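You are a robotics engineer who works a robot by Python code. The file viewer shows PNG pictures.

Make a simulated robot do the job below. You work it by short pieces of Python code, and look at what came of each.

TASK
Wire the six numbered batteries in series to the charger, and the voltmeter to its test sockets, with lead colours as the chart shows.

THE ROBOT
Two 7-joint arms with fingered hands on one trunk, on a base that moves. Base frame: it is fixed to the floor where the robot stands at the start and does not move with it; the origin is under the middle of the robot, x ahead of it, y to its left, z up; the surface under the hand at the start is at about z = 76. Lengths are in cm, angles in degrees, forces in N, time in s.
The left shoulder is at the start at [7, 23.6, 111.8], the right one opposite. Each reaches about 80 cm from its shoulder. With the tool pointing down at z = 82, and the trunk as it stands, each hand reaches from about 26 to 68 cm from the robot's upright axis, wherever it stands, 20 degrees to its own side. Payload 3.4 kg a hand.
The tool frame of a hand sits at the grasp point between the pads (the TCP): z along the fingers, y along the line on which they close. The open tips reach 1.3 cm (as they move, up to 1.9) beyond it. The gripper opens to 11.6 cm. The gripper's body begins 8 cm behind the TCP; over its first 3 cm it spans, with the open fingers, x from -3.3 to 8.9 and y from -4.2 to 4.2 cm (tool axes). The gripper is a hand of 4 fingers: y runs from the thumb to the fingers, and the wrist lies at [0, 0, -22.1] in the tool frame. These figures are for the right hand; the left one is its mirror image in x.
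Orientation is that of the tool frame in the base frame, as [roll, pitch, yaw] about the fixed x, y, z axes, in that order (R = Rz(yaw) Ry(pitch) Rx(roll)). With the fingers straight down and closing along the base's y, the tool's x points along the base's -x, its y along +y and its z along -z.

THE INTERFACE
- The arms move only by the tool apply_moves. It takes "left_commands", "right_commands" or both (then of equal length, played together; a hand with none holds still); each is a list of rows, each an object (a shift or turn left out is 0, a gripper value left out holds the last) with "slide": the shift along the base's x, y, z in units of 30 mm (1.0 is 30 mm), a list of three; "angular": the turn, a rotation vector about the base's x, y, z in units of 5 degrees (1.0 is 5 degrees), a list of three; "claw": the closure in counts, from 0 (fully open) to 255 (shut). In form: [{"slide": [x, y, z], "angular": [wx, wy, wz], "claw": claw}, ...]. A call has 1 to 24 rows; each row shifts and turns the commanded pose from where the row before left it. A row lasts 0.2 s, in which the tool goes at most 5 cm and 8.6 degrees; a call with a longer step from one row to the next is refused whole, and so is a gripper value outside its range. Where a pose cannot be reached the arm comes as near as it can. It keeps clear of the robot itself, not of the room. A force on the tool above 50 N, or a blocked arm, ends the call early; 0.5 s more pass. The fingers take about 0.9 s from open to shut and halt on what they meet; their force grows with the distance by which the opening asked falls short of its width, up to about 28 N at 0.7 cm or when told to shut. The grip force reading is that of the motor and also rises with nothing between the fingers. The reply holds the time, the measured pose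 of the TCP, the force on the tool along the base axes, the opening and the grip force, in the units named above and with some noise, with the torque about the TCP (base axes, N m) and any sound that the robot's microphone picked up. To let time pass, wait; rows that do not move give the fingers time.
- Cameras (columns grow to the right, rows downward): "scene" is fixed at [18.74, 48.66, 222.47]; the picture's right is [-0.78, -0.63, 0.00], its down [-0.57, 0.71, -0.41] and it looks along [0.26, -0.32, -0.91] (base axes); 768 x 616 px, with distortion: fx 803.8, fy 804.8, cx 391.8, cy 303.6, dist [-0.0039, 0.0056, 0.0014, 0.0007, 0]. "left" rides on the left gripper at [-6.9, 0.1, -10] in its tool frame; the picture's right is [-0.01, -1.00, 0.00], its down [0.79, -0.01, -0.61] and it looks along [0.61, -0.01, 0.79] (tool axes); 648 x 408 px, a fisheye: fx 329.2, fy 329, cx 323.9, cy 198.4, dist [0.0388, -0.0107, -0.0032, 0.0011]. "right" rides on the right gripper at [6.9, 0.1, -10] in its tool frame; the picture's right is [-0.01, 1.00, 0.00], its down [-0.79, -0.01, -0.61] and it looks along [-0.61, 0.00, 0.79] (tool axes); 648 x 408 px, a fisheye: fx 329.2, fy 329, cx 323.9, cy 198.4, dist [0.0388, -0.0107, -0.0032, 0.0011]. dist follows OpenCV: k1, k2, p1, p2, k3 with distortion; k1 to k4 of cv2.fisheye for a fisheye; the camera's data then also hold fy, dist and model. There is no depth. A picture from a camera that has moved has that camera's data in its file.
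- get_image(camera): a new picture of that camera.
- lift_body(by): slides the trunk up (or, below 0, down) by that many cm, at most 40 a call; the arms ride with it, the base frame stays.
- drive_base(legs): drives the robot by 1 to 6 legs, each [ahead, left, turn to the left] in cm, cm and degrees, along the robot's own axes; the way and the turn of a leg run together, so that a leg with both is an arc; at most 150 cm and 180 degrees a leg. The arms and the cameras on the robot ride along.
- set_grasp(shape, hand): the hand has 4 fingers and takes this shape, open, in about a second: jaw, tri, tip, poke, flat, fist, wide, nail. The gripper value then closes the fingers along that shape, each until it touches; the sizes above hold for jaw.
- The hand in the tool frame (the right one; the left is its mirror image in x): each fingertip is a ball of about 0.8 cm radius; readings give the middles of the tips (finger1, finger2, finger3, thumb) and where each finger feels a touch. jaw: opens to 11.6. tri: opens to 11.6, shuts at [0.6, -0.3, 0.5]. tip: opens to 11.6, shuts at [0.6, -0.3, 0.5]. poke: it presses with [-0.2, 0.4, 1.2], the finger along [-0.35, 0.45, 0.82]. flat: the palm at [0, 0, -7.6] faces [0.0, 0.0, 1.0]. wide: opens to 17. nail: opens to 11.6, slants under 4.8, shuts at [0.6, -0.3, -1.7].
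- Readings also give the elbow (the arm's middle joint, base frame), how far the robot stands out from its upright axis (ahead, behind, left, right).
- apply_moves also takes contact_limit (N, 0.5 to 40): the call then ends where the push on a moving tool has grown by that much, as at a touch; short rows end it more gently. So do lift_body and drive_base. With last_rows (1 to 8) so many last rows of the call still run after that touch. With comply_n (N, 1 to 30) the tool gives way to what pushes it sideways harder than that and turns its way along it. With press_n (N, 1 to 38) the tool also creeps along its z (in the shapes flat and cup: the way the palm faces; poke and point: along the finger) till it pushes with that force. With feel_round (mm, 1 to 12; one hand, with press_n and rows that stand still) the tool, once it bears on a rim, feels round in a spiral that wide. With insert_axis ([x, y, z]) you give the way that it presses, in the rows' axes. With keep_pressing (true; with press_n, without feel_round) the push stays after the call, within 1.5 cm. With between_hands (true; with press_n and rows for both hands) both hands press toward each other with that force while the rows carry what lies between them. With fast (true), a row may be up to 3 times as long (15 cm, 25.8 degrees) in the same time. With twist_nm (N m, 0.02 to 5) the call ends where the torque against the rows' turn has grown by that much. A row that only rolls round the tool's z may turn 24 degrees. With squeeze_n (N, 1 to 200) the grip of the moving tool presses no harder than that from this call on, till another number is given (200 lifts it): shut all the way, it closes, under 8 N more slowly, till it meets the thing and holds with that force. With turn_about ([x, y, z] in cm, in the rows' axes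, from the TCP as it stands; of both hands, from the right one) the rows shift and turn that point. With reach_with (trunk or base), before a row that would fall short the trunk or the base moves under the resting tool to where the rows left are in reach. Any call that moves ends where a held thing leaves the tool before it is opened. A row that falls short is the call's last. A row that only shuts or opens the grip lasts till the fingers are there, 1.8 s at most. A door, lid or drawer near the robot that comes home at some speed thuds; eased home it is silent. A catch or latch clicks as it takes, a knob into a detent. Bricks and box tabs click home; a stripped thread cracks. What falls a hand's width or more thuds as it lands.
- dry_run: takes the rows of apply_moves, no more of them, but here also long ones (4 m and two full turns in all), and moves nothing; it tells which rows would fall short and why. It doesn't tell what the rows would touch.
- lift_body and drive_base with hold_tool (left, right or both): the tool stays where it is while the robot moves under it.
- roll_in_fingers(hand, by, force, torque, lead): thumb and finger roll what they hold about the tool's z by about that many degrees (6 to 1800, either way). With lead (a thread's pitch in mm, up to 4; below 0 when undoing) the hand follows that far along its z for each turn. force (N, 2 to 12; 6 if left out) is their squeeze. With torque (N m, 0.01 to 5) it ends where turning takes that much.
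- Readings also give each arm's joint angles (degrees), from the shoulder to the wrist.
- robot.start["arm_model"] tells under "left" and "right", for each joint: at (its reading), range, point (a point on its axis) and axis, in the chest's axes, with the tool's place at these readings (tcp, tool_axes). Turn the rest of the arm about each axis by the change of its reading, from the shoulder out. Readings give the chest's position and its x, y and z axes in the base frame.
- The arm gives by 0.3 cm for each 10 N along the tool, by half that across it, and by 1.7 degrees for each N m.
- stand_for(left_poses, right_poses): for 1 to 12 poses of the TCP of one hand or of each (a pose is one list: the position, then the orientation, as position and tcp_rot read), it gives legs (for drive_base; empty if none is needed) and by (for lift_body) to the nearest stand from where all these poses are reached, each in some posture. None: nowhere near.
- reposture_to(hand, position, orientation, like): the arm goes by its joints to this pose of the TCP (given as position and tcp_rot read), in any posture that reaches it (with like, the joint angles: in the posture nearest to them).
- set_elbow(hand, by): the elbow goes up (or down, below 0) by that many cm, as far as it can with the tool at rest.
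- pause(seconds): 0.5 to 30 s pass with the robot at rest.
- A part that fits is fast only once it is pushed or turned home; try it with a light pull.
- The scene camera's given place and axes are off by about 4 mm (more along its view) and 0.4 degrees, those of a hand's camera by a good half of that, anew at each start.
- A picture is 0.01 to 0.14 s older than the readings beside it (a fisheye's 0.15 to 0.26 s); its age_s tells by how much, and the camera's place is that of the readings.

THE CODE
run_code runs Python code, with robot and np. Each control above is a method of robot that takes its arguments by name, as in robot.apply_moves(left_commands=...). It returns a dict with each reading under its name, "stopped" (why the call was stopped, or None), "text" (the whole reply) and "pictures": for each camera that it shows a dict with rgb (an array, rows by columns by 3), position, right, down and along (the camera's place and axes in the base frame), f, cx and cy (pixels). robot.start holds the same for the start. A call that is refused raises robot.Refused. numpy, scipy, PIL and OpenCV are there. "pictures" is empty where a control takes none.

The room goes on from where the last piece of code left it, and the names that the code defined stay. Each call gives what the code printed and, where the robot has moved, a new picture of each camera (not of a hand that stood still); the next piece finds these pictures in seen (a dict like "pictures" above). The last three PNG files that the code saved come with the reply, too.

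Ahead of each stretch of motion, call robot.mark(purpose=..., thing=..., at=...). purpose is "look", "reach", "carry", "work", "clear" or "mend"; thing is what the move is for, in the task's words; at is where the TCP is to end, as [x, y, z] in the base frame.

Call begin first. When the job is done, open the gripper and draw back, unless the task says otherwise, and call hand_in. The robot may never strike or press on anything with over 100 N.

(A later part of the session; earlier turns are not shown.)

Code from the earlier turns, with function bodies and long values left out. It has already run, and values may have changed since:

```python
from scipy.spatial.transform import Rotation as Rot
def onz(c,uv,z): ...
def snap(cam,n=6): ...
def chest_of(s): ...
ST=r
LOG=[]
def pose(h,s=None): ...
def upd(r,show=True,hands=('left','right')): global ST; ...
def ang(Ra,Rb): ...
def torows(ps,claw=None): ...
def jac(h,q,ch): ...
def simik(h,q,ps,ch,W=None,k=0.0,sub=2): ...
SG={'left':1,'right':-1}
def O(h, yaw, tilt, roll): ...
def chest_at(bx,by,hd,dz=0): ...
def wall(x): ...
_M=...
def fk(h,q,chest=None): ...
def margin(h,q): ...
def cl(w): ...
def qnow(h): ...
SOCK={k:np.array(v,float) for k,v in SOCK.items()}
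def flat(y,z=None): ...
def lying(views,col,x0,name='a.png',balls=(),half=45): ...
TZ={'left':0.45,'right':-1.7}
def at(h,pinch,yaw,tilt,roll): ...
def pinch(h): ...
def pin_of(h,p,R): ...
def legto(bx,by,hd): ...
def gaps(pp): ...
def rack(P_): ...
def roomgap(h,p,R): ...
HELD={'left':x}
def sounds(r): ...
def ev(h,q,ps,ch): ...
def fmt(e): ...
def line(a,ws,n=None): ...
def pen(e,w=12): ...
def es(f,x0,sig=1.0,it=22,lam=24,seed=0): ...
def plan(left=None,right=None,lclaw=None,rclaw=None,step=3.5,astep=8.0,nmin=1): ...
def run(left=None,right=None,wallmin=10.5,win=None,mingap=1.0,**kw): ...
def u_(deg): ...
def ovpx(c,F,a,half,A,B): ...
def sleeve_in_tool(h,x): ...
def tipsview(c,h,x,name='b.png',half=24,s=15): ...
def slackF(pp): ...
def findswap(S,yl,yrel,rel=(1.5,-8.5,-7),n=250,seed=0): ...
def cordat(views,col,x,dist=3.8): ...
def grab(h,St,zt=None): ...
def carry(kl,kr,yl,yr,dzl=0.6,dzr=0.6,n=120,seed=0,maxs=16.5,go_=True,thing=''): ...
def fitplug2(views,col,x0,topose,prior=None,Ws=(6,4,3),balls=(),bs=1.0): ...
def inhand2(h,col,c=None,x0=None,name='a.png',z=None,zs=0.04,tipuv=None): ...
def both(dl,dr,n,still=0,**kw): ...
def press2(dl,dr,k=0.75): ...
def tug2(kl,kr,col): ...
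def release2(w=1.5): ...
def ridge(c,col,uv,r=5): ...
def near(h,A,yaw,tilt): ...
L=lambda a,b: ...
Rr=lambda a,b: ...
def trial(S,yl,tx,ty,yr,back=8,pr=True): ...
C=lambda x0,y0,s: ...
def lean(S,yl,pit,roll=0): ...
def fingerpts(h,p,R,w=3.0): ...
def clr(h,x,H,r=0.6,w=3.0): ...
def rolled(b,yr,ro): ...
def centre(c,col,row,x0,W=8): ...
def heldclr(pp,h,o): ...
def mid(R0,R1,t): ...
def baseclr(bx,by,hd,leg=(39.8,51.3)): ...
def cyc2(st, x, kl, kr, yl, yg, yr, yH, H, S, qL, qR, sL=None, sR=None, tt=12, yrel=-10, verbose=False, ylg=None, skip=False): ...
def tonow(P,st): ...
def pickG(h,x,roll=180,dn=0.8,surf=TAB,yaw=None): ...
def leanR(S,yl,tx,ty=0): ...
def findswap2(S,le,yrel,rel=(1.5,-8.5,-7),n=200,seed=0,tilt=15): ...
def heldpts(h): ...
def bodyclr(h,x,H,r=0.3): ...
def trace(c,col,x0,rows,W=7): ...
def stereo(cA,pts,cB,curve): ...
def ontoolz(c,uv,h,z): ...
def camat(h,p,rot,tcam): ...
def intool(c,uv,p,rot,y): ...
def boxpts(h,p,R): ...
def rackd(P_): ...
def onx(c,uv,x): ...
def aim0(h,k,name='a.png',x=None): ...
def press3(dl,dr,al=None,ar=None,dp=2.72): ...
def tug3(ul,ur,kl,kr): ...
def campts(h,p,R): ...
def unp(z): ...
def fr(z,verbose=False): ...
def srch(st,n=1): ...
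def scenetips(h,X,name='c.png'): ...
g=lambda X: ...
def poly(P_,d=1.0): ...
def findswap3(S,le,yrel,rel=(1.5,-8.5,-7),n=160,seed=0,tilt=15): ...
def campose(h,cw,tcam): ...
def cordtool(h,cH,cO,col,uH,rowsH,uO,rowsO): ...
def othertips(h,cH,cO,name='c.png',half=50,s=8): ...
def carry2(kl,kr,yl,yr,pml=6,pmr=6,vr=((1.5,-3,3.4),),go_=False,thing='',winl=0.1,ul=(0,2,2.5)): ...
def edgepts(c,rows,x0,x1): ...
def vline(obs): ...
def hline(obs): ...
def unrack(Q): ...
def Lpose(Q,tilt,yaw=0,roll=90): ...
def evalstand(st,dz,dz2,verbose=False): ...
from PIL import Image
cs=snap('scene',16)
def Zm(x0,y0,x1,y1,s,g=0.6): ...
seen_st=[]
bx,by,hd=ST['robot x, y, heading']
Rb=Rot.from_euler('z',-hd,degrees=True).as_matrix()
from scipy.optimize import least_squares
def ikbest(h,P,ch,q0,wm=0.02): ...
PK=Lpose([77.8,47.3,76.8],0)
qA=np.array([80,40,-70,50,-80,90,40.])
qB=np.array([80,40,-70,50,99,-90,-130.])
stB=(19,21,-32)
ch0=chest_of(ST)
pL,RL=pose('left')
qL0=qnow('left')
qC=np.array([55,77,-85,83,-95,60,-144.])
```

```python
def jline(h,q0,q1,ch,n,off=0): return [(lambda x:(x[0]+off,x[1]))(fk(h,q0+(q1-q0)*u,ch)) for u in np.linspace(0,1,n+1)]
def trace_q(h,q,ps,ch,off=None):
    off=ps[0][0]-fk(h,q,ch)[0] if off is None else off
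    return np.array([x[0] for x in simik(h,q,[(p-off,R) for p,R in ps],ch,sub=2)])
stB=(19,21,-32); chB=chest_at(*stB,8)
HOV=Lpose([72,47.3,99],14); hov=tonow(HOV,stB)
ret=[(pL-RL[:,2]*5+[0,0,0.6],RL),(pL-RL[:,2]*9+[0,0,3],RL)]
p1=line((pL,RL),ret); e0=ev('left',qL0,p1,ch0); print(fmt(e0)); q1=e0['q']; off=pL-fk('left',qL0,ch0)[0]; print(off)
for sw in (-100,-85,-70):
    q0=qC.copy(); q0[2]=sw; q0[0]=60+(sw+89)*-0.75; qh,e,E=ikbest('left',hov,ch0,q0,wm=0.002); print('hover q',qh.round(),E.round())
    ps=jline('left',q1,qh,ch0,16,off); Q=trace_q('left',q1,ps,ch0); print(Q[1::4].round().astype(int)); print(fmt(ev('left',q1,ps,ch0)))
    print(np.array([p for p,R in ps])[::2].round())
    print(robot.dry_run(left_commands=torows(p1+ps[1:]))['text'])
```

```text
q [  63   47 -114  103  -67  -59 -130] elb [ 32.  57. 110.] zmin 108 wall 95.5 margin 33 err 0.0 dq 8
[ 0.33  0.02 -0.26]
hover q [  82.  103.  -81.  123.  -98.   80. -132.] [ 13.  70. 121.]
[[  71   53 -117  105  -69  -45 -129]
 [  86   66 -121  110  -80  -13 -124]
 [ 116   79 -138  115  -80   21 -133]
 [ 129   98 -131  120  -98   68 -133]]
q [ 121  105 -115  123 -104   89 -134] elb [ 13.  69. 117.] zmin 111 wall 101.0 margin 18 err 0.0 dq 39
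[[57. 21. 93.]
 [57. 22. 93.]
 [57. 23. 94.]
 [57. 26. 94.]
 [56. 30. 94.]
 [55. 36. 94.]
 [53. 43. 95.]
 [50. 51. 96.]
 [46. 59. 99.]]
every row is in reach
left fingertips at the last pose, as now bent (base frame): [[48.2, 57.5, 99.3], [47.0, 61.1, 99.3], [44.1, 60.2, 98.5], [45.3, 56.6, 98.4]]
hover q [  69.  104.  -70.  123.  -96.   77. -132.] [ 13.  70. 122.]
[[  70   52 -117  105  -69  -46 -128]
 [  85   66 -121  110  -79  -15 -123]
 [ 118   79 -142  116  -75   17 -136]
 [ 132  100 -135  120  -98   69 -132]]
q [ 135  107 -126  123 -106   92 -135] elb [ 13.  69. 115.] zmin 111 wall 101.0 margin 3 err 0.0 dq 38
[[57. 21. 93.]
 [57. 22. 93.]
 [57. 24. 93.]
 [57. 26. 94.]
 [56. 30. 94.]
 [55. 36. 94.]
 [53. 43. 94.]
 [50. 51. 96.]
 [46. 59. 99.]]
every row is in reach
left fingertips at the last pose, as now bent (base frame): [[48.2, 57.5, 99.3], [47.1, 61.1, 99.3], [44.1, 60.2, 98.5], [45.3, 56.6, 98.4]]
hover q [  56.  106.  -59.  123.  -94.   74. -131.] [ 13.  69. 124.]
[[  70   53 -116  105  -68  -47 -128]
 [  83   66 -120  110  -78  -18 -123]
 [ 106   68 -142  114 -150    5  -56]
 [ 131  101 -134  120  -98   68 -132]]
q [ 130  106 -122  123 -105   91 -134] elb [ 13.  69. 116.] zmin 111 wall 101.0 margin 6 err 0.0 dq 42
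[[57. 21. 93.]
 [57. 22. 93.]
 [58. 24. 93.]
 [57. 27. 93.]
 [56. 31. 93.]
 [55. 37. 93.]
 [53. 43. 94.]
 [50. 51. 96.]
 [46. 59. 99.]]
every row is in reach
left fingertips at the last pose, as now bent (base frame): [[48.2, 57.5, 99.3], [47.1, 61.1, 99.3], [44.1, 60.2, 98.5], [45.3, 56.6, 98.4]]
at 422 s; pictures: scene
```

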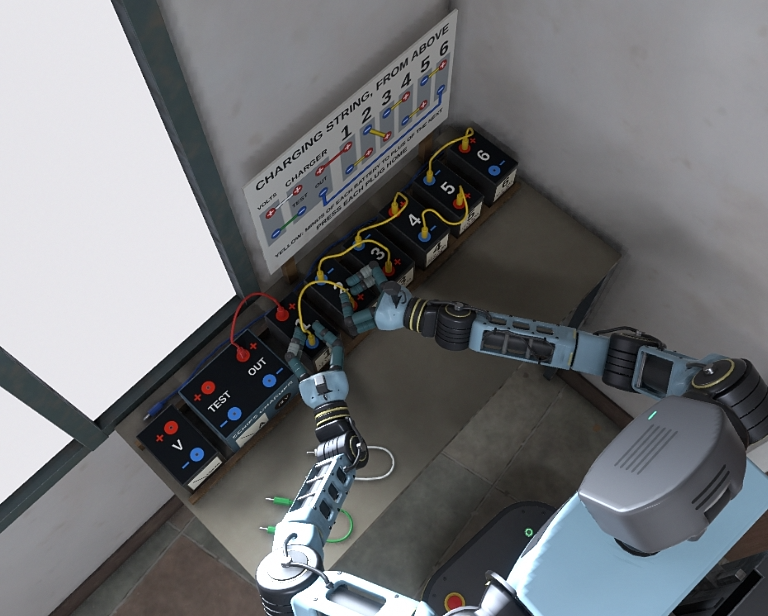

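```python
import time
def jproj(h,q0,q1,ch,n=40):
    # joint path that a least-motion follower repeats: no null-space part
    q=np.array(q0,float); Q=[q.copy()]
    for i in range(n):
        J=jac(h,q,ch)[3]; nv=np.linalg.svd(J)[2][-1]; d=(q1-q)/(n-i)
        J1=jac(h,q1,ch)[3]
        q=q+d-nv*(nv@d); Q.append(q.copy())
    return np.array(Q)
def blueL(x,verbose=False,qh=None):
    stA=(20+x[0]*3,20.5+x[1]*2,-25+x[2]*8); stI=(11+x[3]*3,21+x[4]*3,-33+x[5]*4); chA=chest_at(*stA,8); chI=chest_at(*stI,8)
    hv=Lpose([75,47.3,95],8)
    if qh is None: qh=np.array([85,70,-100,100,-95,75,-135.])
    qh=simik('left',qh,line(fk('left',qh,chA)[:2],[hv],4),chA,sub=1)[-1][0]
    E=[ev('left',qh,line(hv,[Lpose([77.9,47.3,88],0),PK]),chA)]
    w=[Lpose([77.8,47.3,88],0),Lpose([76.5,50,108],25+x[6]*10,-5+x[7]*5),Lpose([75.5,51,130],60+x[8]*15,-15+x[9]*7,120+x[10]*15),Lpose([75,51,157],95+x[11]*10,-25+x[12]*12,165+x[13]*10)]
    E.append(ev('left',E[-1]['q'],line(PK,w),chA))
    # drive: the hand rides along
    Rz=Rot.from_euler('z',stI[2]-stA[2],degrees=True).as_matrix(); rid=lambda P:(np.array([stI[0],stI[1],0])+Rz@(P[0]-[stA[0],stA[1],0]),Rz@P[1]); P4=rid(w[-1])
    yl=-50+x[14]*8; Hh=np.array([54,14+x[15]*6,157]); w2=[at('left',[58,min(P4[0][1],42)-2,157],-50+x[16]*10,95+x[17]*8,180),at('left',Hh,-55+x[18]*10,95+x[19]*8,180)]
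    E.append(ev('left',E[-1]['q'],line(P4,w2),chI))
    w3=[at('left',[56+x[20]*3,22+x[21]*4,128],-52+x[22]*10,90,180),at('left',SOCK['O-']-u_(yl)*4+[0,0,13],yl,90,180),at('left',SOCK['O-']+[0,0,3],yl,90,180),at('left',SOCK['O-']-u_(yl)*9+[0,0,5],yl,90,180)]
    E.append(ev('left',E[-1]['q'],line(w2[-1],w3),chI))
    qr=np.array([30,19,-47,81,-24,-15,147.]); P6=at('right',SOCK['6-']+[0,0,3],-12,90,180); Gr=at('right',Hh+[-2,-7,-60],20,90,180)
    qr=simik('right',qr,line(fk('right',qr,chI)[:2],[Gr],8),chI,sub=1)[-1][0]
    E.append(ev('right',qr,line(Gr,[at('right',SOCK['6-']+[-5,1,11],-12,90,180),P6]),chI))
    c=sum(pen(e)+max(0,e['dq']-14)*2+0.02*e['tot'] for e in E)+max(0,5-baseclr(*stA))*20+max(0,5-baseclr(*stI))*20+max(0,36-P4[0][1])*3*(P4[0][0]>62)+0.5*np.sum(x[6:]**2)+max(0,qh[1]-80)
    if verbose:
        print(np.round(stA,1),np.round(stI,1),'hover q',qh.round(),'after drive',P4[0].round(),'yl',yl,'Hh',Hh)
        for e in E: print('   ',fmt(e))
    return c
t=time.time(); print(blueL(np.zeros(23),True),time.time()-t)
```

```text
[ 20.   20.5 -25. ] [ 11.  21. -33.] hover q [  91.   82.  -96.  107.  -97.   80. -135.] after drive [ 72.  37. 159.] yl -50.0 Hh [ 54.  14. 157.]
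    q [  73   61 -104   74  -90   60 -146] elb [ 59.  53. 115.] zmin 115 wall 98.3 margin 26 err 0.0 dq 9
    q [134  75 -58  85 -95  70 -98] elb [ 52.  60. 127.] zmin 116 wall 99.5 margin 25 err 0.0 dq 7
    q [ 137   57  -60  107 -100   70  -47] elb [ 50.  49. 133.] zmin 127 wall 93.9 margin 30 err 0.0 dq 6
    q [ 125  140 -143  132  -47   12 -171] elb [ 27.  61. 107.] zmin 103 wall 95.9 margin 0 err 15.5 dq 31
    q [ 33  15 -22  49 -27  19 140] elb [ 15. -17.  99.] zmin 96 wall 19.2 margin 19 err 0.0 dq 15
1653.633521941576 0.19435834884643555
at 422 s; pictures: none, as the robot has not moved
```

```python
def desc(x,stI,q0,P0,verbose=False):
    chI=chest_at(*stI,8); yl=-45+x[0]*8; Hh=np.array([54,16+x[1]*5,157]); 
    w2=[at('left',[59,min(P0[0][1],42)-3,157],-50+x[2]*10,95+x[3]*8,180),at('left',Hh,-50+x[4]*10,95+x[5]*8,180)]
    E=[ev('left',q0,line(P0,w2),chI)]
    w3=[at('left',[57+x[6]*4,18+x[7]*5,138],-45+x[8]*12,90+x[9]*10,180+x[14]*10),at('left',[59+x[10]*4,22+x[11]*5,118],-45+x[12]*12,90+x[13]*10,180+x[15]*10),at('left',SOCK['O-']-u_(yl)*3+[0,0,13],yl,90,180),at('left',SOCK['O-']+[0,0,3],yl,90,180),at('left',SOCK['O-']-u_(yl)*9+[0,0,5],yl,90,180)]
    E.append(ev('left',E[-1]['q'],line(w2[-1],w3),chI))
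    if verbose:
        for e in E: print('   ',fmt(e))
        print(trace_q('left',E[0]['q'],line(w2[-1],w3),chI)[::2].round().astype(int))
    return sum(pen(e)+max(0,e['dq']-14)*2+0.02*e['tot'] for e in E)+np.sum(x**2)+20*max(0,x[6]-2.5)+20*max(0,x[10]-2)
for stI in [(11,21,-34),(6,22,-27),(4,18,-20)]:
    chI=chest_at(*stI,8)
    for yl in (-30,-45,-60):
        q,e,E=ikbest('left',at('left',SOCK['O-']+[0,0,3],yl,90,180),chI,qL0); print(stI,yl,q.round(),round(e,2),E.round())
    for yr in (-15,-5):
        q,e,E=ikbest('right',at('right',SOCK['6-']+[0,0,3],yr,90,180),chI,qnow('right')); print('   R',yr,q.round(),round(e,2),E.round(),E[1]-wall(E[0]))
```

```text
(11, 21, -34) -30 [  44.   83. -112.  122.  -71.  -78. -132.] 0.0 [ 48.  57. 115.]
(11, 21, -34) -45 [  45.   89. -112.  117.  -89.  -65. -115.] 0.0 [ 46.  58. 117.]
(11, 21, -34) -60 [  49.   91. -112.  108. -111.  -59.  -95.] 0.0 [ 46.  59. 118.]
   R -15 [ 33.  13. -22.  50. -23.  16. 134.] 0.0 [ 15. -16.  99.] 25.487243733584776
   R -5 [ 41.  19. -39.  40. -11.  28. 138.] 0.0 [ 15. -19. 102.] 22.24698816840387
(6, 22, -27) -30 [  55.   73. -112.  113.  -65.  -66. -131.] 0.0 [ 42.  59. 113.]
(6, 22, -27) -45 [  57.   78. -112.  107.  -87.  -53. -112.] 0.0 [ 41.  60. 114.]
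(6, 22, -27) -60 [  60.   78. -112.   96. -114.  -50.  -86.] 0.0 [ 41.  60. 115.]
   R -15 [ 38.  14. -17.  39. -19.  20. 129.] 0.0 [ 15. -16. 100.] 25.8297967200133
   R -5 [ 48.  17. -31.  22. -16.  35. 137.] 0.02 [ 18. -18. 104.] 24.04272996195283
(4, 18, -20) -30 [  60.   69. -112.  106.  -69.  -57. -125.] 0.0 [ 37.  57. 113.]
(4, 18, -20) -45 [  61.   72. -112.   98.  -95.  -48. -101.] 0.0 [ 36.  58. 114.]
(4, 18, -20) -60 [  64.   70. -113.   85. -123.  -50.  -74.] 0.0 [ 37.  57. 114.]
   R -15 [ 26.  15.  -7.  56. -25.  11. 131.] 0.0 [ 13. -18.  97.] 23.587616561009376
   R -5 [ 31.  25. -22.  50. -16.  21. 137.] 0.0 [ 13. -22. 100.] 19.5924209293092
at 422 s; pictures: none, as the robot has not moved
```

```python
def ypr(h,R):
    z=R[:,2]; yaw=np.degrees(np.arctan2(z[1],z[0])); tilt=np.degrees(np.arccos(-z[2])); R0=O(h,yaw,tilt,180); d=Rot.from_matrix(R0.T@R).as_rotvec()[2]
    return np.array([yaw,tilt,180-SG[h]*np.degrees(d)])
for stI in [(4,18,-20),(2,20,-18),(6,22,-27)]:
    chI=chest_at(*stI,8); print(stI)
    top=at('left',[54,16,157],-50,95,180); qt=np.array([137,57,-60,107,-100,70,-47.]); qt=simik('left',qt,line(fk('left',qt,chI)[:2],[top],8),chI,sub=1)[-1][0]
    fin=at('left',SOCK['O-']-u_(-40)*3+[0,0,13],-40,90,180); qf,e,E=ikbest('left',fin,chI,np.array([70,70,-105,100,-70,-45,-120.]),wm=0.002)
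    Q=jproj('left',qt,qf,chI,20)
    for q in Q[::2]:
        p,R,pts,_=fk('left',q,chI); print('  ',q.round().astype(int),pin_of('left',p,R).round(),ypr('left',R).round(),pts[3].round())
    print('  goal',qf.round())
```

```text
(4, 18, -20)
   [129  52 -62  97 -98  57 -58] [ 54.  16. 157.] [-50.  95. 180.] [ 38.  52. 133.]
   [121  55 -64  99 -97  49 -64] [ 58.  15. 152.] [-52.  94. 178.] [ 39.  53. 130.]
   [113  59 -66 102 -97  41 -70] [ 62.  14. 146.] [-54.  93. 176.] [ 40.  53. 127.]
   [105  62 -68 104 -96  32 -75] [ 65.  13. 140.] [-56.  92. 175.] [ 40.  54. 125.]
   [ 97  66 -71 106 -95  23 -81] [ 67.  13. 134.] [-57.  91. 174.] [ 39.  56. 123.]
   [ 90  70 -74 109 -93  14 -87] [ 68.  14. 127.] [-58.  91. 175.] [ 38.  57. 121.]
   [ 83  74 -77 111 -92   5 -93] [ 68.  15. 121.] [-57.  91. 175.] [ 37.  58. 119.]
   [ 77  78 -82 114 -89  -5 -99] [ 68.  17. 115.] [-56.  91. 176.] [ 35.  59. 118.]
   [  70   82  -87  116  -87  -15 -104] [ 67.  20. 109.] [-52.  91. 178.] [ 34.  61. 118.]
   [  64   86  -92  119  -85  -25 -110] [ 65.  24. 104.] [-47.  91. 179.] [ 32.  62. 118.]
   [  58   91  -97  121  -82  -36 -115] [63. 29. 99.] [-40.  90. 180.] [ 30.  63. 118.]
  goal [  68.   91. -107.  121.  -82.  -36. -115.]
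(2, 20, -18)
   [ 127   46  -64   91 -100   53  -59] [ 54.  16. 157.] [-50.  95. 180.] [ 36.  52. 133.]
   [119  49 -65  94 -99  46 -65] [ 58.  15. 152.] [-53.  94. 177.] [ 38.  53. 131.]
   [112  52 -67  97 -97  38 -71] [ 61.  14. 146.] [-55.  93. 176.] [ 38.  54. 128.]
   [104  55 -68  99 -96  31 -78] [ 63.  13. 140.] [-57.  92. 174.] [ 39.  55. 125.]
   [ 96  59 -70 102 -94  23 -84] [ 65.  13. 134.] [-58.  92. 174.] [ 38.  56. 123.]
   [ 89  62 -72 104 -92  15 -90] [ 66.  14. 128.] [-59.  92. 174.] [ 38.  57. 121.]
   [ 82  65 -75 107 -90   6 -96] [ 66.  15. 122.] [-59.  92. 175.] [ 36.  58. 119.]
   [  74   69  -77  109  -89   -2 -101] [ 66.  17. 116.] [-57.  92. 176.] [ 35.  60. 117.]
   [  68   73  -81  112  -85  -11 -108] [ 65.  19. 110.] [-54.  92. 177.] [ 33.  61. 116.]
   [  61   77  -85  114  -81  -21 -114] [ 64.  23. 104.] [-49.  91. 178.] [ 31.  63. 116.]
   [  55   82  -89  117  -77  -32 -120] [63. 28. 99.] [-41.  90. 180.] [ 29.  64. 116.]
  goal [  71.   82. -106.  117.  -76.  -35. -119.]
(6, 22, -27)
   [ 133   53  -63  101 -104   64  -50] [ 54.  16. 157.] [-50.  95. 180.] [ 43.  52. 133.]
   [ 124   57  -65  104 -102   54  -58] [ 58.  13. 151.] [-55.  92. 176.] [ 45.  53. 130.]
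   [ 115   61  -67  107 -100   44  -66] [ 61.  11. 145.] [-59.  90. 174.] [ 45.  54. 128.]
   [107  65 -70 110 -97  34 -73] [ 63.  10. 139.] [-63.  89. 172.] [ 45.  55. 125.]
   [ 99  70 -73 113 -95  24 -81] [ 65.  10. 132.] [-66.  89. 172.] [ 45.  56. 123.]
   [ 91  74 -77 116 -92  13 -88] [ 65.  10. 126.] [-68.  89. 173.] [ 44.  58. 121.]
   [ 83  78 -81 119 -89   2 -96] [ 66.  12. 119.] [-67.  91. 175.] [ 42.  59. 119.]
   [  76   83  -85  121  -86   -9 -103] [ 65.  14. 114.] [-64.  92. 177.] [ 40.  61. 119.]
   [  70   88  -91  124  -83  -20 -110] [ 65.  18. 108.] [-59.  93. 179.] [ 39.  62. 119.]
   [  64   92  -97  127  -79  -32 -118] [ 64.  23. 103.] [-51.  92. 180.] [ 37.  64. 119.]
   [  58   97 -103  130  -76  -44 -125] [63. 29. 99.] [-40.  90. 180.] [ 35.  65. 120.]
  goal [  64.   97. -109.  130.  -76.  -44. -125.]
at 422 s; pictures: none, as the robot has not moved
```

```python
stB=(22,20,-19); stI=(3,19,-19); chB=chest_at(*stB,8); chI=chest_at(*stI,8); print(baseclr(*stB))
HOV=Lpose([75,47.3,95],8); hov=tonow(HOV,stB); print(hov[0])
ret=[(pL-RL[:,2]*5+[0,0,0.6],RL),(pL-RL[:,2]*8+[0,0,2.5],RL)]
p1=line((pL,RL),ret); e0=ev('left',qL0,p1,ch0); q1=e0['q']; print(fmt(e0))
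qh=np.array([85,70,-100,100,-95,75,-135.])
for it in range(4):
    qh=simik('left',qh,line(fk('left',qh,ch0)[:2],[(hov[0]-off,hov[1])],4),ch0,sub=1)[-1][0]; Q=jproj('left',q1,qh,ch0,40); print(qh.round(),Q[-1].round()); qh=Q[-1]
ps=[(lambda x:(x[0]+off,x[1]))(fk('left',q,ch0)) for q in Q[2::2]]
for q,(p,R) in list(zip(Q[2::2],ps))[1::2]: print('  ',q.round().astype(int),pin_of('left',p,R).round(),ypr('left',R).round(),'room %.1f'%roomgap('left',p,R))
wl=ret+ps[:-1]+[hov]
pR,RR=pose('right'); park=tonow(at('right',[53.5,1,93],22,90,180),stB)
wr=[(pR-RR[:,2]*6+[0,0,0.6],RR),(pR-RR[:,2]*12+[0,1,2],mid(RR,park[1],0.3)),park]
out,pp,n=plan(wl,wr,step=3.0,astep=6.0); print(n,gaps(pp).round())
print(trace_q('left',qL0,pp['left'],ch0)[::2].round().astype(int)); eR=ev('right',qnow('right'),pp['right'],ch0); print(fmt(eR),park[0])
```

```text
8.689844565596001
[53.06 48.34 95.45]
q [  63   45 -114  100  -67  -59 -129] elb [ 33.  56. 109.] zmin 108 wall 95.2 margin 33 err 0.0 dq 8
[  92.   76.  -96.  108.  -97.   80. -133.] [ 116.   70. -126.  108.  -88.   70. -134.]
[ 118.   73. -127.  108.  -91.   73. -133.] [ 124.   71. -134.  108.  -89.   71. -133.]
[ 124.   72. -134.  108.  -89.   71. -133.] [ 126.   71. -136.  108.  -89.   70. -133.]
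[ 126.   71. -136.  108.  -89.   70. -133.] [ 126.   71. -136.  108.  -89.   70. -133.]
   [  70   48 -116  101  -69  -46 -129] [58. 20. 90.] [-43.  89. 177.] room 4.2
   [  76   50 -119  102  -71  -33 -130] [58. 20. 90.] [-50.  82. 171.] room 4.0
   [  83   53 -121  102  -73  -21 -130] [58. 21. 90.] [-54.  73. 167.] room 3.7
   [  89   55 -123  103  -75   -8 -130] [58. 23. 89.] [-57.  64. 162.] room 3.6
   [  95   58 -125  104  -77    5 -131] [58. 27. 89.] [-59.  54. 158.] room 3.8
   [ 102   60 -128  105  -79   18 -132] [58. 31. 89.] [-58.  44. 154.] room 4.4
   [ 108   63 -130  105  -81   31 -132] [57. 35. 90.] [-56.  34. 149.] room 5.5
   [ 114   66 -133  106  -83   44 -132] [56. 40. 91.] [-50.  24. 143.] room 7.3
   [ 120   68 -135  107  -86   57 -133] [55. 45. 93.] [-36.  15. 129.] room 9.7
   [ 126   71 -136  108  -89   70 -133] [53. 50. 95.] [ 4.  8. 90.] room 12.3
22 [ 1.  3.  6.  7.  7.  7.  7.  8.  9. 11. 12. 14. 15. 17. 19. 22. 24. 26. 28. 30. 32. 34. 36.]
[[  62   36 -112   86  -66  -56 -124]
 [  63   45 -114  100  -67  -58 -129]
 [  70   48 -116  101  -69  -46 -129]
 [  76   50 -119  102  -71  -33 -130]
 [  83   53 -121  102  -73  -20 -130]
 [  89   55 -124  103  -75   -7 -130]
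 [  96   58 -126  104  -77    7 -132]
 [ 104   61 -129  105  -79   20 -132]
 [ 111   63 -132  106  -81   35 -132]
 [ 118   66 -135  106  -84   49 -133]
 [ 124   69 -137  107  -87   63 -133]]
q [-36  35 -20 133 -40   5 143] elb [-11. -17. 100.] zmin 97 wall 20.8 margin 11 err 0.0 dq 5 [35.95  7.69 94.9 ]
at 422 s; pictures: none, as the robot has not moved
```

```python
def jvia(h,q0,P,ch,b,qg,n=24,off=0):
    # least-motion joint path to the pose P with a bump b in joint space
    for it in range(3):
        qg=simik(h,qg,line(fk(h,qg,ch)[:2],[(P[0]-off,P[1])],2),ch,sub=1)[-1][0]
        q=np.array(q0,float); Q=[q.copy()]; bs=lambda u:b*np.sin(np.pi*u)
        for i in range(n):
            nv=np.linalg.svd(jac(h,q,ch)[3])[2][-1]; d=(qg-(q-bs(i/n)))/(n-i)+bs((i+1)/n)-bs(i/n)
            q=q+d-nv*(nv@d); Q.append(q.copy())
        qg=q
    return np.array(Q)
def f0(x,verbose=False):
    Q=jvia('left',q1,hov,ch0,x*8,np.array([110,72,-120,108,-90,72,-133.]),16,off); ps=[(lambda x:(x[0]+off,x[1]))(fk('left',q,ch0)) for q in Q]
    P_=np.array([pin_of('left',*p) for p in ps]); ln=np.linalg.norm(np.diff(P_,axis=0),axis=1).sum(); turn=sum(ang(a[1],b[1]) for a,b in zip(ps[:-1],ps[1:])); rg=min(roomgap('left',*p) for p in ps)
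    err=np.linalg.norm(ps[-1][0]-hov[0])
    c=0.7*ln+0.3*turn+max(0,-108-Q[-1][2])*1.5+max(0,4-rg)*20+max(0,15-min(margin('left',q) for q in Q))*3+err*3
    if verbose:
        print(c,ln,turn,rg,err)
        for q,(p,R) in list(zip(Q,ps))[::2]: print('  ',q.round().astype(int),pin_of('left',p,R).round(),ypr('left',R).round(),fk('left',q,ch0)[2][3].round())
        return ps
    return c
t=time.time(); f0(np.zeros(7),True); c,x=es(f0,np.zeros(7),sig=1.2,it=20); print(x.round(1),time.time()-t); ps=f0(x,True)
```

```text
120.29618637202378 33.63643786693092 108.79324667851499 3.607090499411996 0.022211719324976346
   [  63   45 -114  100  -67  -59 -129] [58. 20. 90.] [-35.  95. 183.] [ 33.  56. 109.]
   [  71   48 -117  101  -69  -43 -129] [58. 19. 90.] [-45.  88. 175.] [ 33.  57. 112.]
   [  79   51 -120  102  -72  -27 -130] [58. 20. 90.] [-52.  78. 169.] [ 33.  59. 115.]
   [  87   55 -123  103  -75  -11 -130] [58. 23. 89.] [-57.  66. 163.] [ 32.  60. 118.]
   [  95   58 -125  104  -77    5 -131] [58. 27. 89.] [-59.  54. 158.] [ 32.  61. 120.]
   [ 103   61 -129  105  -79   21 -132] [58. 32. 89.] [-58.  41. 153.] [ 30.  62. 122.]
   [ 111   64 -132  106  -82   37 -132] [57. 38. 90.] [-53.  29. 147.] [ 29.  63. 123.]
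   [ 119   68 -134  107  -85   54 -133] [55. 44. 92.] [-41.  17. 134.] [ 27.  64. 124.]
   [ 126   71 -136  108  -89   70 -133] [53. 50. 95.] [ 4.  8. 90.] [ 26.  65. 125.]
[-0.8  3.9  0.9  2.  -1.  -0.4  0.8] 22.042579174041748
54.144453290243376 33.048942753409364 103.35643402745112 4.459523419611964 0.0010877182071651898
   [  63   45 -114  100  -67  -59 -129] [58. 20. 90.] [-35.  95. 183.] [ 33.  56. 109.]
   [  71   59 -117  107  -71  -47 -125] [59. 27. 92.] [-38.  90. 179.] [ 30.  62. 114.]
   [  79   72 -120  113  -76  -32 -123] [58. 32. 93.] [-41.  83. 176.] [ 26.  65. 117.]
   [  85   83 -120  118  -82  -16 -122] [56. 35. 94.] [-43.  74. 172.] [ 22.  68. 118.]
   [  89   89 -118  120  -86    1 -122] [55. 38. 93.] [-44.  64. 167.] [ 19.  69. 119.]
   [  92   91 -115  120  -90   20 -124] [54. 41. 92.] [-45.  51. 161.] [ 18.  69. 119.]
   [  94   89 -112  117  -92   39 -126] [53. 45. 91.] [-45.  36. 153.] [ 19.  69. 119.]
   [  98   83 -109  113  -94   58 -129] [53. 47. 92.] [-39.  21. 140.] [ 22.  68. 120.]
   [ 102   75 -108  108  -95   78 -133] [53. 50. 95.] [ 4.  8. 90.] [ 25.  66. 121.]
at 422 s; pictures: none, as the robot has not moved
```

```python
ps=f0(0.75*x,True); wl=ret+ps[1:-1]+[hov]
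park=tonow(at('right',[54.5,0,92],20,90,180),stB)
wr=[(pR-RR[:,2]*6+[0,0,0.6],RR),(pR-RR[:,2]*12+[0,1,1.5],mid(RR,park[1],0.3)),park]
out,pp,n=plan(wl,wr,step=3.0,astep=6.0); print(n,gaps(pp).round())
Qs=trace_q('left',qL0,pp['left'],ch0); print(Qs[1::2].round().astype(int)); eR=ev('right',qnow('right'),pp['right'],ch0); print(fmt(eR),park[0])
e1=ev('left',Qs[-1],line(HOV,[Lpose([77.9,47.3,88],0),PK]),chB); print(fmt(e1))
wup=[Lpose([77.8,47.3,88],0),Lpose([76.5,50,108],25,-5),Lpose([75.5,51,130],60,-15,120),Lpose([75,51,157],95,-30,170)]
e2=ev('left',e1['q'],line(PK,wup),chB); print(fmt(e2))
print(robot.dry_run(left_commands=torows(pp['left']),right_commands=torows(pp['right']))['text'])
seq=pp['left'][::2]+[pp['left'][-1]]+[tonow(P,stB) for P in [Lpose([77.9,47.3,88],0),PK]+wup]
print(len(seq),robot.dry_run(left_commands=torows(seq))['text'])
print('right at pick stand: room %.1f'%roomgap('right',*at('right',[54.5,0,92],20,90,180)))
```

```text
64.27580219536458 32.33694924521022 103.80425173730846 4.459523419611964 0.00030481233678821527
   [  63   45 -114  100  -67  -59 -129] [58. 20. 90.] [-35.  95. 183.] [ 33.  56. 109.]
   [  71   57 -117  106  -71  -46 -126] [59. 25. 91.] [-40.  89. 178.] [ 31.  61. 113.]
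   [  79   67 -120  110  -75  -31 -124] [58. 29. 92.] [-43.  81. 175.] [ 28.  64. 116.]
   [  85   76 -121  114  -80  -15 -124] [57. 32. 92.] [-46.  72. 171.] [ 25.  66. 118.]
   [  91   81 -120  116  -84    2 -124] [56. 35. 92.] [-48.  62. 166.] [ 23.  67. 119.]
   [  95   84 -119  116  -87   20 -126] [55. 39. 91.] [-50.  49. 161.] [ 22.  68. 119.]
   [  99   83 -117  114  -90   38 -128] [54. 42. 91.] [-49.  35. 153.] [ 22.  68. 120.]
   [ 104   80 -116  111  -92   57 -130] [53. 46. 92.] [-42.  20. 141.] [ 23.  67. 121.]
   [ 108   75 -115  108  -94   76 -133] [53. 50. 95.] [ 4.  8. 90.] [ 25.  66. 122.]
21 [ 1.  3.  6.  8. 10. 13. 16. 18. 20. 22. 23. 24. 25. 26. 27. 29. 30. 31. 32. 34. 35. 36.]
[[  62   40 -113   93  -67  -58 -126]
 [  69   53 -116  104  -69  -50 -127]
 [  78   66 -119  110  -75  -32 -125]
 [  85   76 -120  114  -80  -15 -124]
 [  91   81 -121  116  -84    1 -124]
 [  96   83 -121  116  -86   16 -125]
 [  99   84 -120  115  -89   30 -127]
 [ 102   82 -119  114  -90   43 -128]
 [ 105   80 -118  111  -92   56 -130]
 [ 108   76 -117  109  -93   69 -132]]
q [-35  32 -20 130 -40   6 143] elb [-10. -16.  99.] zmin 97 wall 21.5 margin 14 err 0.0 dq 5 [37.13  6.81 93.9 ]
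q [  85   53 -122   76  -83   55 -144] elb [ 60.  53. 117.] zmin 117 wall 98.5 margin 25 err 0.0 dq 9
q [151  74 -83  81 -78  61 -99] elb [ 49.  63. 129.] zmin 118 wall 99.7 margin 19 err 0.0 dq 6
every row is in reach
left fingertips at the last pose, as now bent (base frame): [[54.9, 46.6, 95.4], [54.6, 50.4, 95.4], [51.4, 50.2, 95.0], [51.8, 46.4, 94.9]]
right fingertips at the last pose, as now bent (base frame): [[36.3, 4.7, 96.0], [36.3, 4.7, 92.2], [34.7, 7.4, 92.2], [34.8, 7.4, 96.0]]
18 every row is in reach
left fingertips at the last pose, as now bent (base frame): [[52.7, 54.9, 161.1], [53.3, 55.4, 157.3], [52.0, 52.5, 156.8], [51.6, 52.1, 160.6]]
right at pick stand: room 7.6
at 422 s; pictures: scene
```

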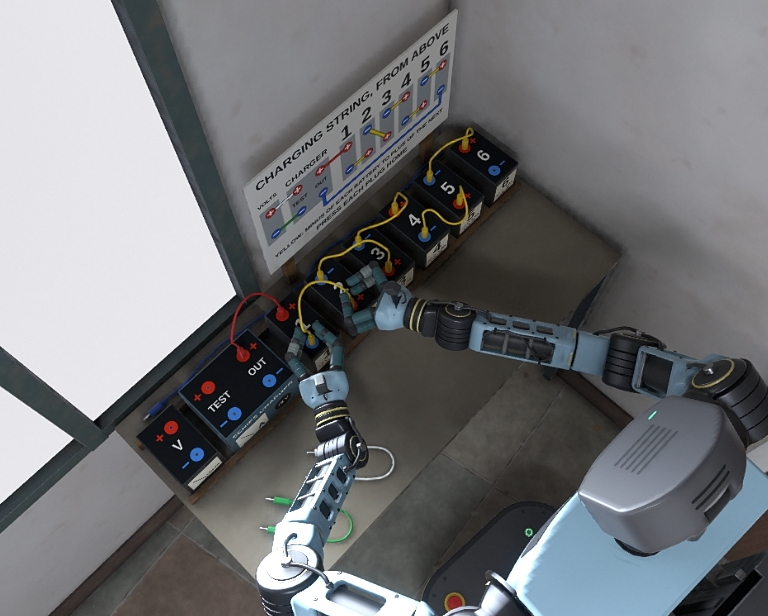

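```python
robot.mark(purpose='reach',thing='blue lead behind the voltmeter',at=[float(v) for v in HOV[0]])
HELD.clear() if isinstance(HELD,dict) else None
r=run(wl,wr,lclaw=lambda u:cl(1.1) if u>0.35 else None,rclaw=lambda u:cl(3.0) if u>0.3 else None,step=3.0,astep=6.0,mingap=0.3)
print(qnow('left'),qnow('right'),sounds(r))
```

```text
left q [ 109   75 -116  108  -93   76 -133] elb [ 25.  66. 122.] elb zmin 108 wall(elb,wrist) 95.3 72.9 wrist zmin 89 margin 26 err 0.0 dq 9
 right q [-35  32 -20 130 -40   6 143] elb [-10. -16.  99.] elb zmin 97 wall(elb,wrist) 21.5 37.9 wrist zmin 93 margin 14 err 0.0 dq 5
 rows 21 hand gap 1.1
t 427.4 stopped: None
  left p [53.03, 48.47, 95.46] rot [172.1, 0.1, 94.3] F [0.1, 0.7, -0.4] T [0.01, 0.0, 0.0] w 1.1 gf 0.1
     q [102.6, 75.1, -108.6, 107.3, -94.6, 77.4, -133.0] elb [25.4, 66.06, 121.01] tips [[-1.9, 1.25, 0.54], [1.92, 1.34, 0.54], [1.93, -1.29, 0.47], [-1.86, -1.27, 0.44]]
  right p [37.07, 6.98, 94.19] rot [80.0, -89.8, 129.2] F [0.7, -0.8, 0.5] T [-0.02, 0.02, -0.01] w 3.0 gf 0.0
     q [-33.9, 32.9, -20.2, 130.3, -33.5, 5.7, 136.5] elb [-10.22, -16.27, 98.83] tips [[1.88, 2.32, -1.7], [-1.93, 2.33, -1.68], [-1.95, -2.3, -1.68], [1.84, -2.36, -1.68]]
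    left joints allow a turn about the tool's z of: [40.0, -300.0]
    right joints allow a turn about the tool's z of: [140.0, -350.0]
    stands out: [52.3, 26.3, 56.1, 44.6]
    chest position: [0.6, 20.32, 119.89]
[ 102.6   75.1 -108.6  107.3  -94.6   77.4 -133. ] [-33.9  32.9 -20.2 130.3 -33.5   5.7 136.5] []
at 427 s; pictures: scene, right, left
```

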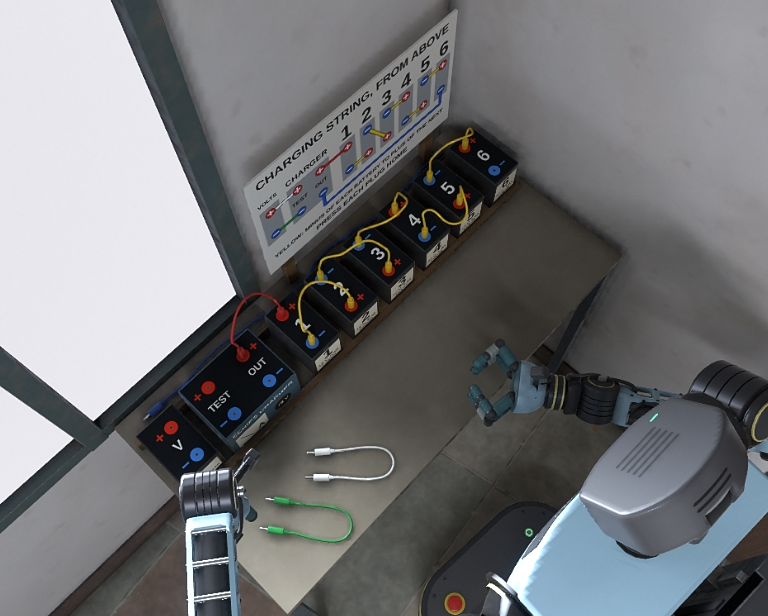

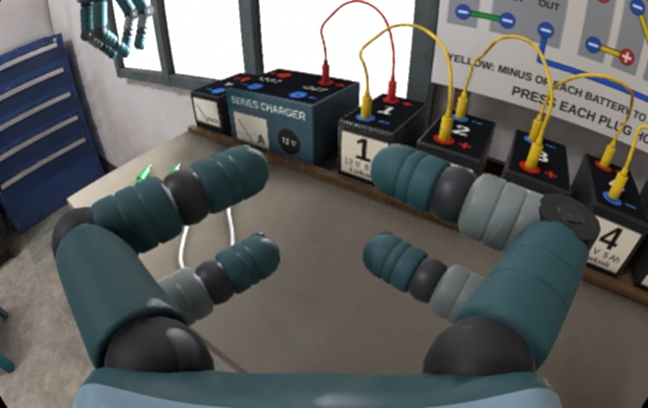

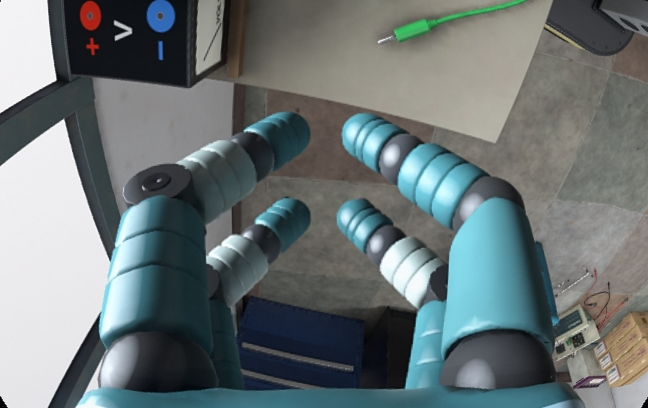

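```python
csA=snap('scene',10); cLA=snap('left',5); cRA=snap('right',4)
WG={}
for nm,col,uv in [('w1','w',(314,452.5)),('w2','w',(313,477.5)),('g1','g',(273,499)),('g2','g',(267,529))]:
    p_=onz(csA,uv,76.65); 
    try: WG[nm]=lying([csA],col,[p_[0],p_[1],35],name=None)
    except Exception as e: print(nm,p_,e)
print(legto(*stB))
r=upd(robot.drive_base(legs=[legto(*stB)])); print(r['robot x, y, heading'],sounds(r),rack(pinch('left')),ypr('left',pose('left')[1]))
```

```text
plug face [52.47 29.3  76.65] heading 43.9 n [38] rms 0.12
plug face [49.65 32.91 76.65] heading 38.4 n [38] rms 0.13
plug face [52.49 40.4  76.65] heading 31.3 n [38] rms 0.20
plug face [49.91 44.87 76.65] heading 30.0 n [38] rms 0.18
[21.112665536748118, 4.840877216319479, -9.1]
t 429.5 stopped: None
  left p [78.17, 38.78, 95.41] rot [172.2, 0.1, 85.1] F [0.5, 0.0, 0.7] T [0.02, 0.0, -0.01] w 1.1 gf 0.0
     q [102.5, 74.9, -108.6, 107.1, -94.6, 77.4, -133.1] elb [53.49, 60.52, 121.12] tips [[-1.9, 1.25, 0.54], [1.92, 1.34, 0.54], [1.93, -1.29, 0.47], [-1.86, -1.27, 0.44]]
  right p [55.73, 0.53, 94.13] rot [110.3, -89.9, 89.6] F [-0.1, -0.2, 0.6] T [0.0, -0.03, 0.02] w 3.0 gf 0.1
     q [-33.9, 32.9, -20.2, 130.3, -33.4, 5.7, 136.5] elb [5.47, -14.66, 99.03] tips [[1.88, 2.32, -1.7], [-1.93, 2.33, -1.68], [-1.95, -2.3, -1.68], [1.84, -2.36, -1.68]]
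    stands out: [52.4, 26.3, 56.1, 44.6]
    chest position: [21.92, 19.64, 120.01]
[21.75, 19.1, -19.3] [] [[74.78 46.98 94.96]] [-5.63  7.8  90.74]
at 429 s; pictures: scene, right, left
```

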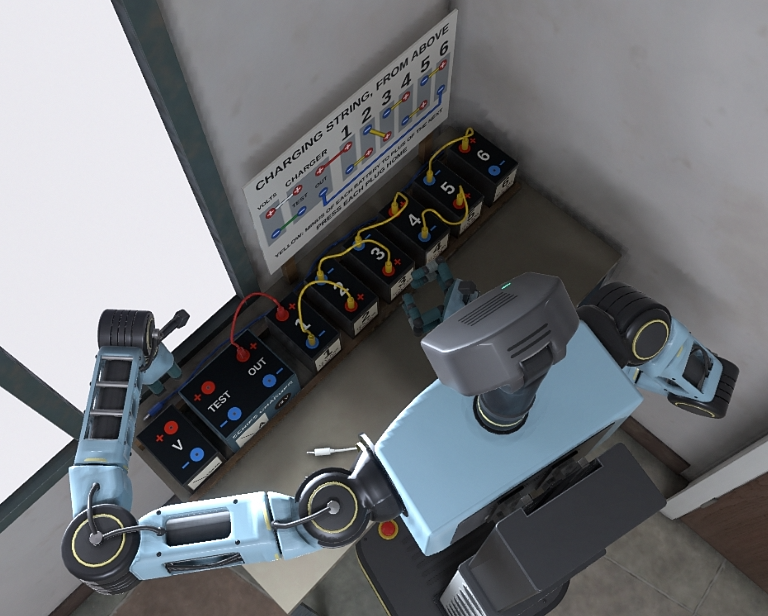

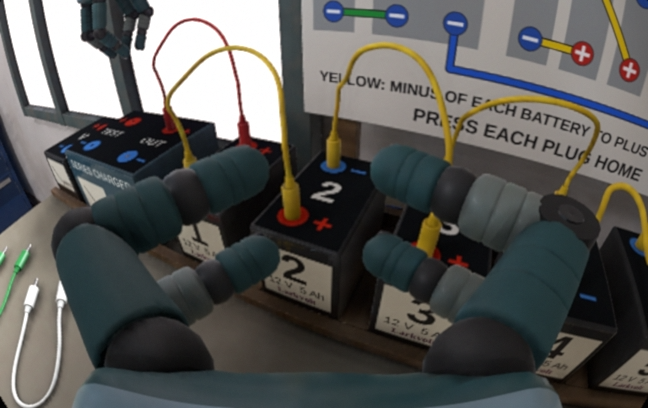

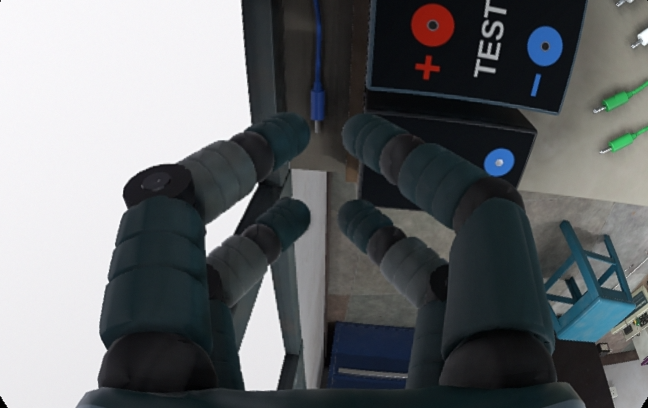

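```python
cL1=snap('left',12); cs1=snap('scene',8); cR1=snap('right',6)
def Zc(c,x0,y0,x1,y1,s,g=0.6):
    a=(255*(c['rgb'][y0:y1,x0:x1].astype(float)/255)**g).astype(np.uint8); return Image.fromarray(a).resize(((x1-x0)*s,(y1-y0)*s),Image.BICUBIC)
Zc(cL1,220,0,420,220,6,0.5).save('b.png')
xb=lying([cL1],'b',[81.42,44.2,85.1]); print(rack(flat(xb)[0]))
xb2=lying([cs1],'b',[81.42,44.2,85.1],name=None); print(rack(flat(xb2)[0]))
print(rack(np.array(cL1['position'])))
for k,uv,z in [('T+',(433,25),86),('T-',(545,46),86),('V-',(499,162),84)]: print(k,rack(onz(cL1,uv,z)),rack(SOCK[k]))
```

```text
plug face [81.69 44.07 76.65] heading 84.6 n [38] rms 0.18
[[77.79 50.64 76.65]]
plug face [81.82 44.72 76.65] heading 78.5 n [28] rms 0.95
[[77.87 51.3  76.65]]
[[ 73.29  38.22 105.29]]
T+ [[69.8  40.26 86.  ]] [[69.67 40.37 86.01]]
T- [[62.75 40.28 86.  ]] [[62.66 40.34 86.01]]
V- [[62.79 49.63 84.  ]] [[62.64 49.66 84.  ]]
at 429 s; pictures: b.png, a.png
```

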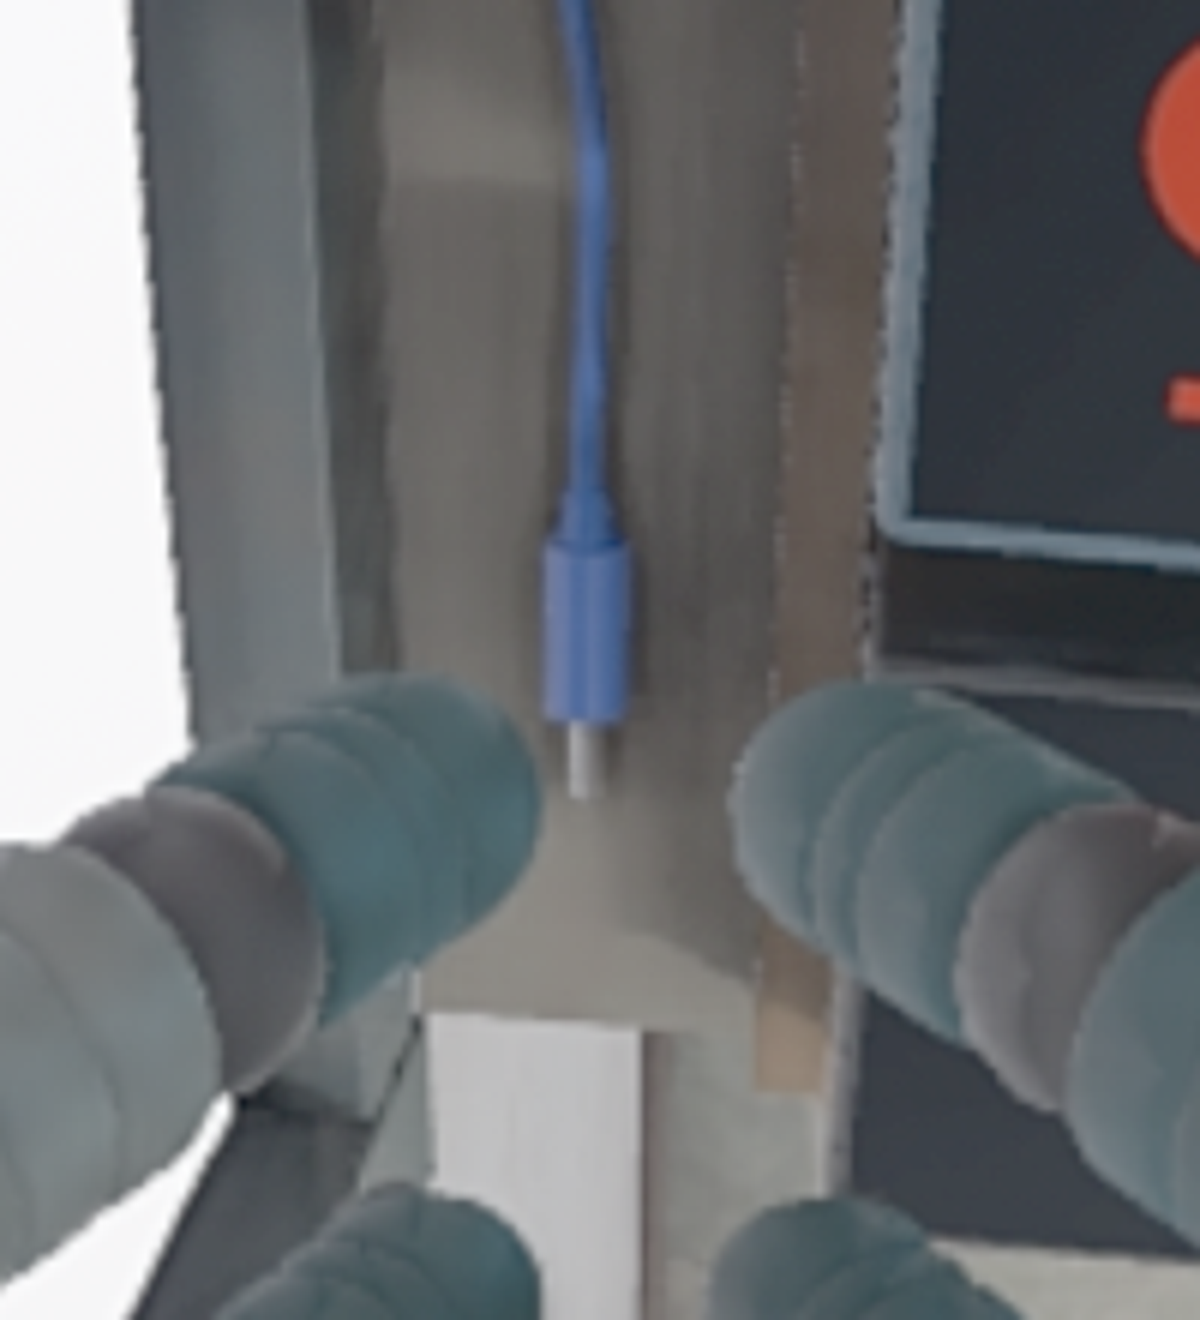

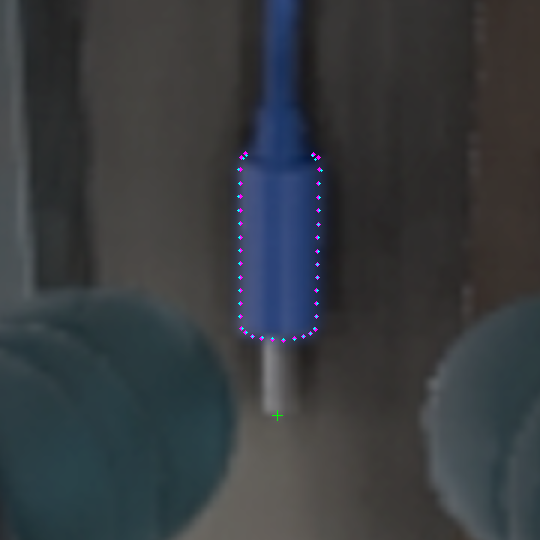

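```python
def PX(x,y): return (220+(x+0.5)/6-0.5,(y+0.5)/6-0.5)
for nm,xy,zs in [('rail foot',(396,600),[76.05]),('rail foot',(383,200),[76.05]),('rail top front',(335,600),[76.5,77.3,78,79,80]),('glass',(183,600),[76.5,77.3,78,79,80]),('charger rear',(879,500),[86]),('volt rear',(834,1100),[84]),('volt rear',(868,680),[84]),('strip',(778,600),[77.5]),('cord',(592,300),[76.3]),('cord',(587,450),[76.5]),('table edge',(530,1018),[76.05])]:
    print(nm,[rack(onz(cL1,PX(*xy),z))[0].round(2) for z in zs])
def Zs(c,x0,y0,x1,y1,s,g=0.6): return Zc(c,x0,y0,x1,y1,s,g)
Zs(cLA,0,0,260,200,5).save('a.png'); Zs(cRA,90,0,300,140,6).save('b.png')
```

```text
rail foot [array([80.9 , 49.16, 76.05])]
rail foot [array([80.84, 42.74, 76.05])]
rail top front [array([81.78, 49.02, 76.5 ]), array([81.54, 48.72, 77.3 ]), array([81.34, 48.46, 78.  ]), array([81.04, 48.09, 79.  ]), array([80.75, 47.71, 80.  ])]
glass [array([84.34, 49.08, 76.5 ]), array([84.03, 48.78, 77.3 ]), array([83.76, 48.51, 78.  ]), array([83.38, 48.13, 79.  ]), array([82.99, 47.76, 80.  ])]
charger rear [array([73.35, 44.09, 86.  ])]
volt rear [array([73.37, 52.72, 84.  ])]
volt rear [array([73.34, 46.86, 84.  ])]
strip [array([74.76, 48.32, 77.5 ])]
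cord [array([77.7 , 44.18, 76.3 ])]
cord [array([77.75, 46.45, 76.5 ])]
table edge [array([78.88, 56.9 , 76.05])]
at 429 s; pictures: a.png, b.png
```

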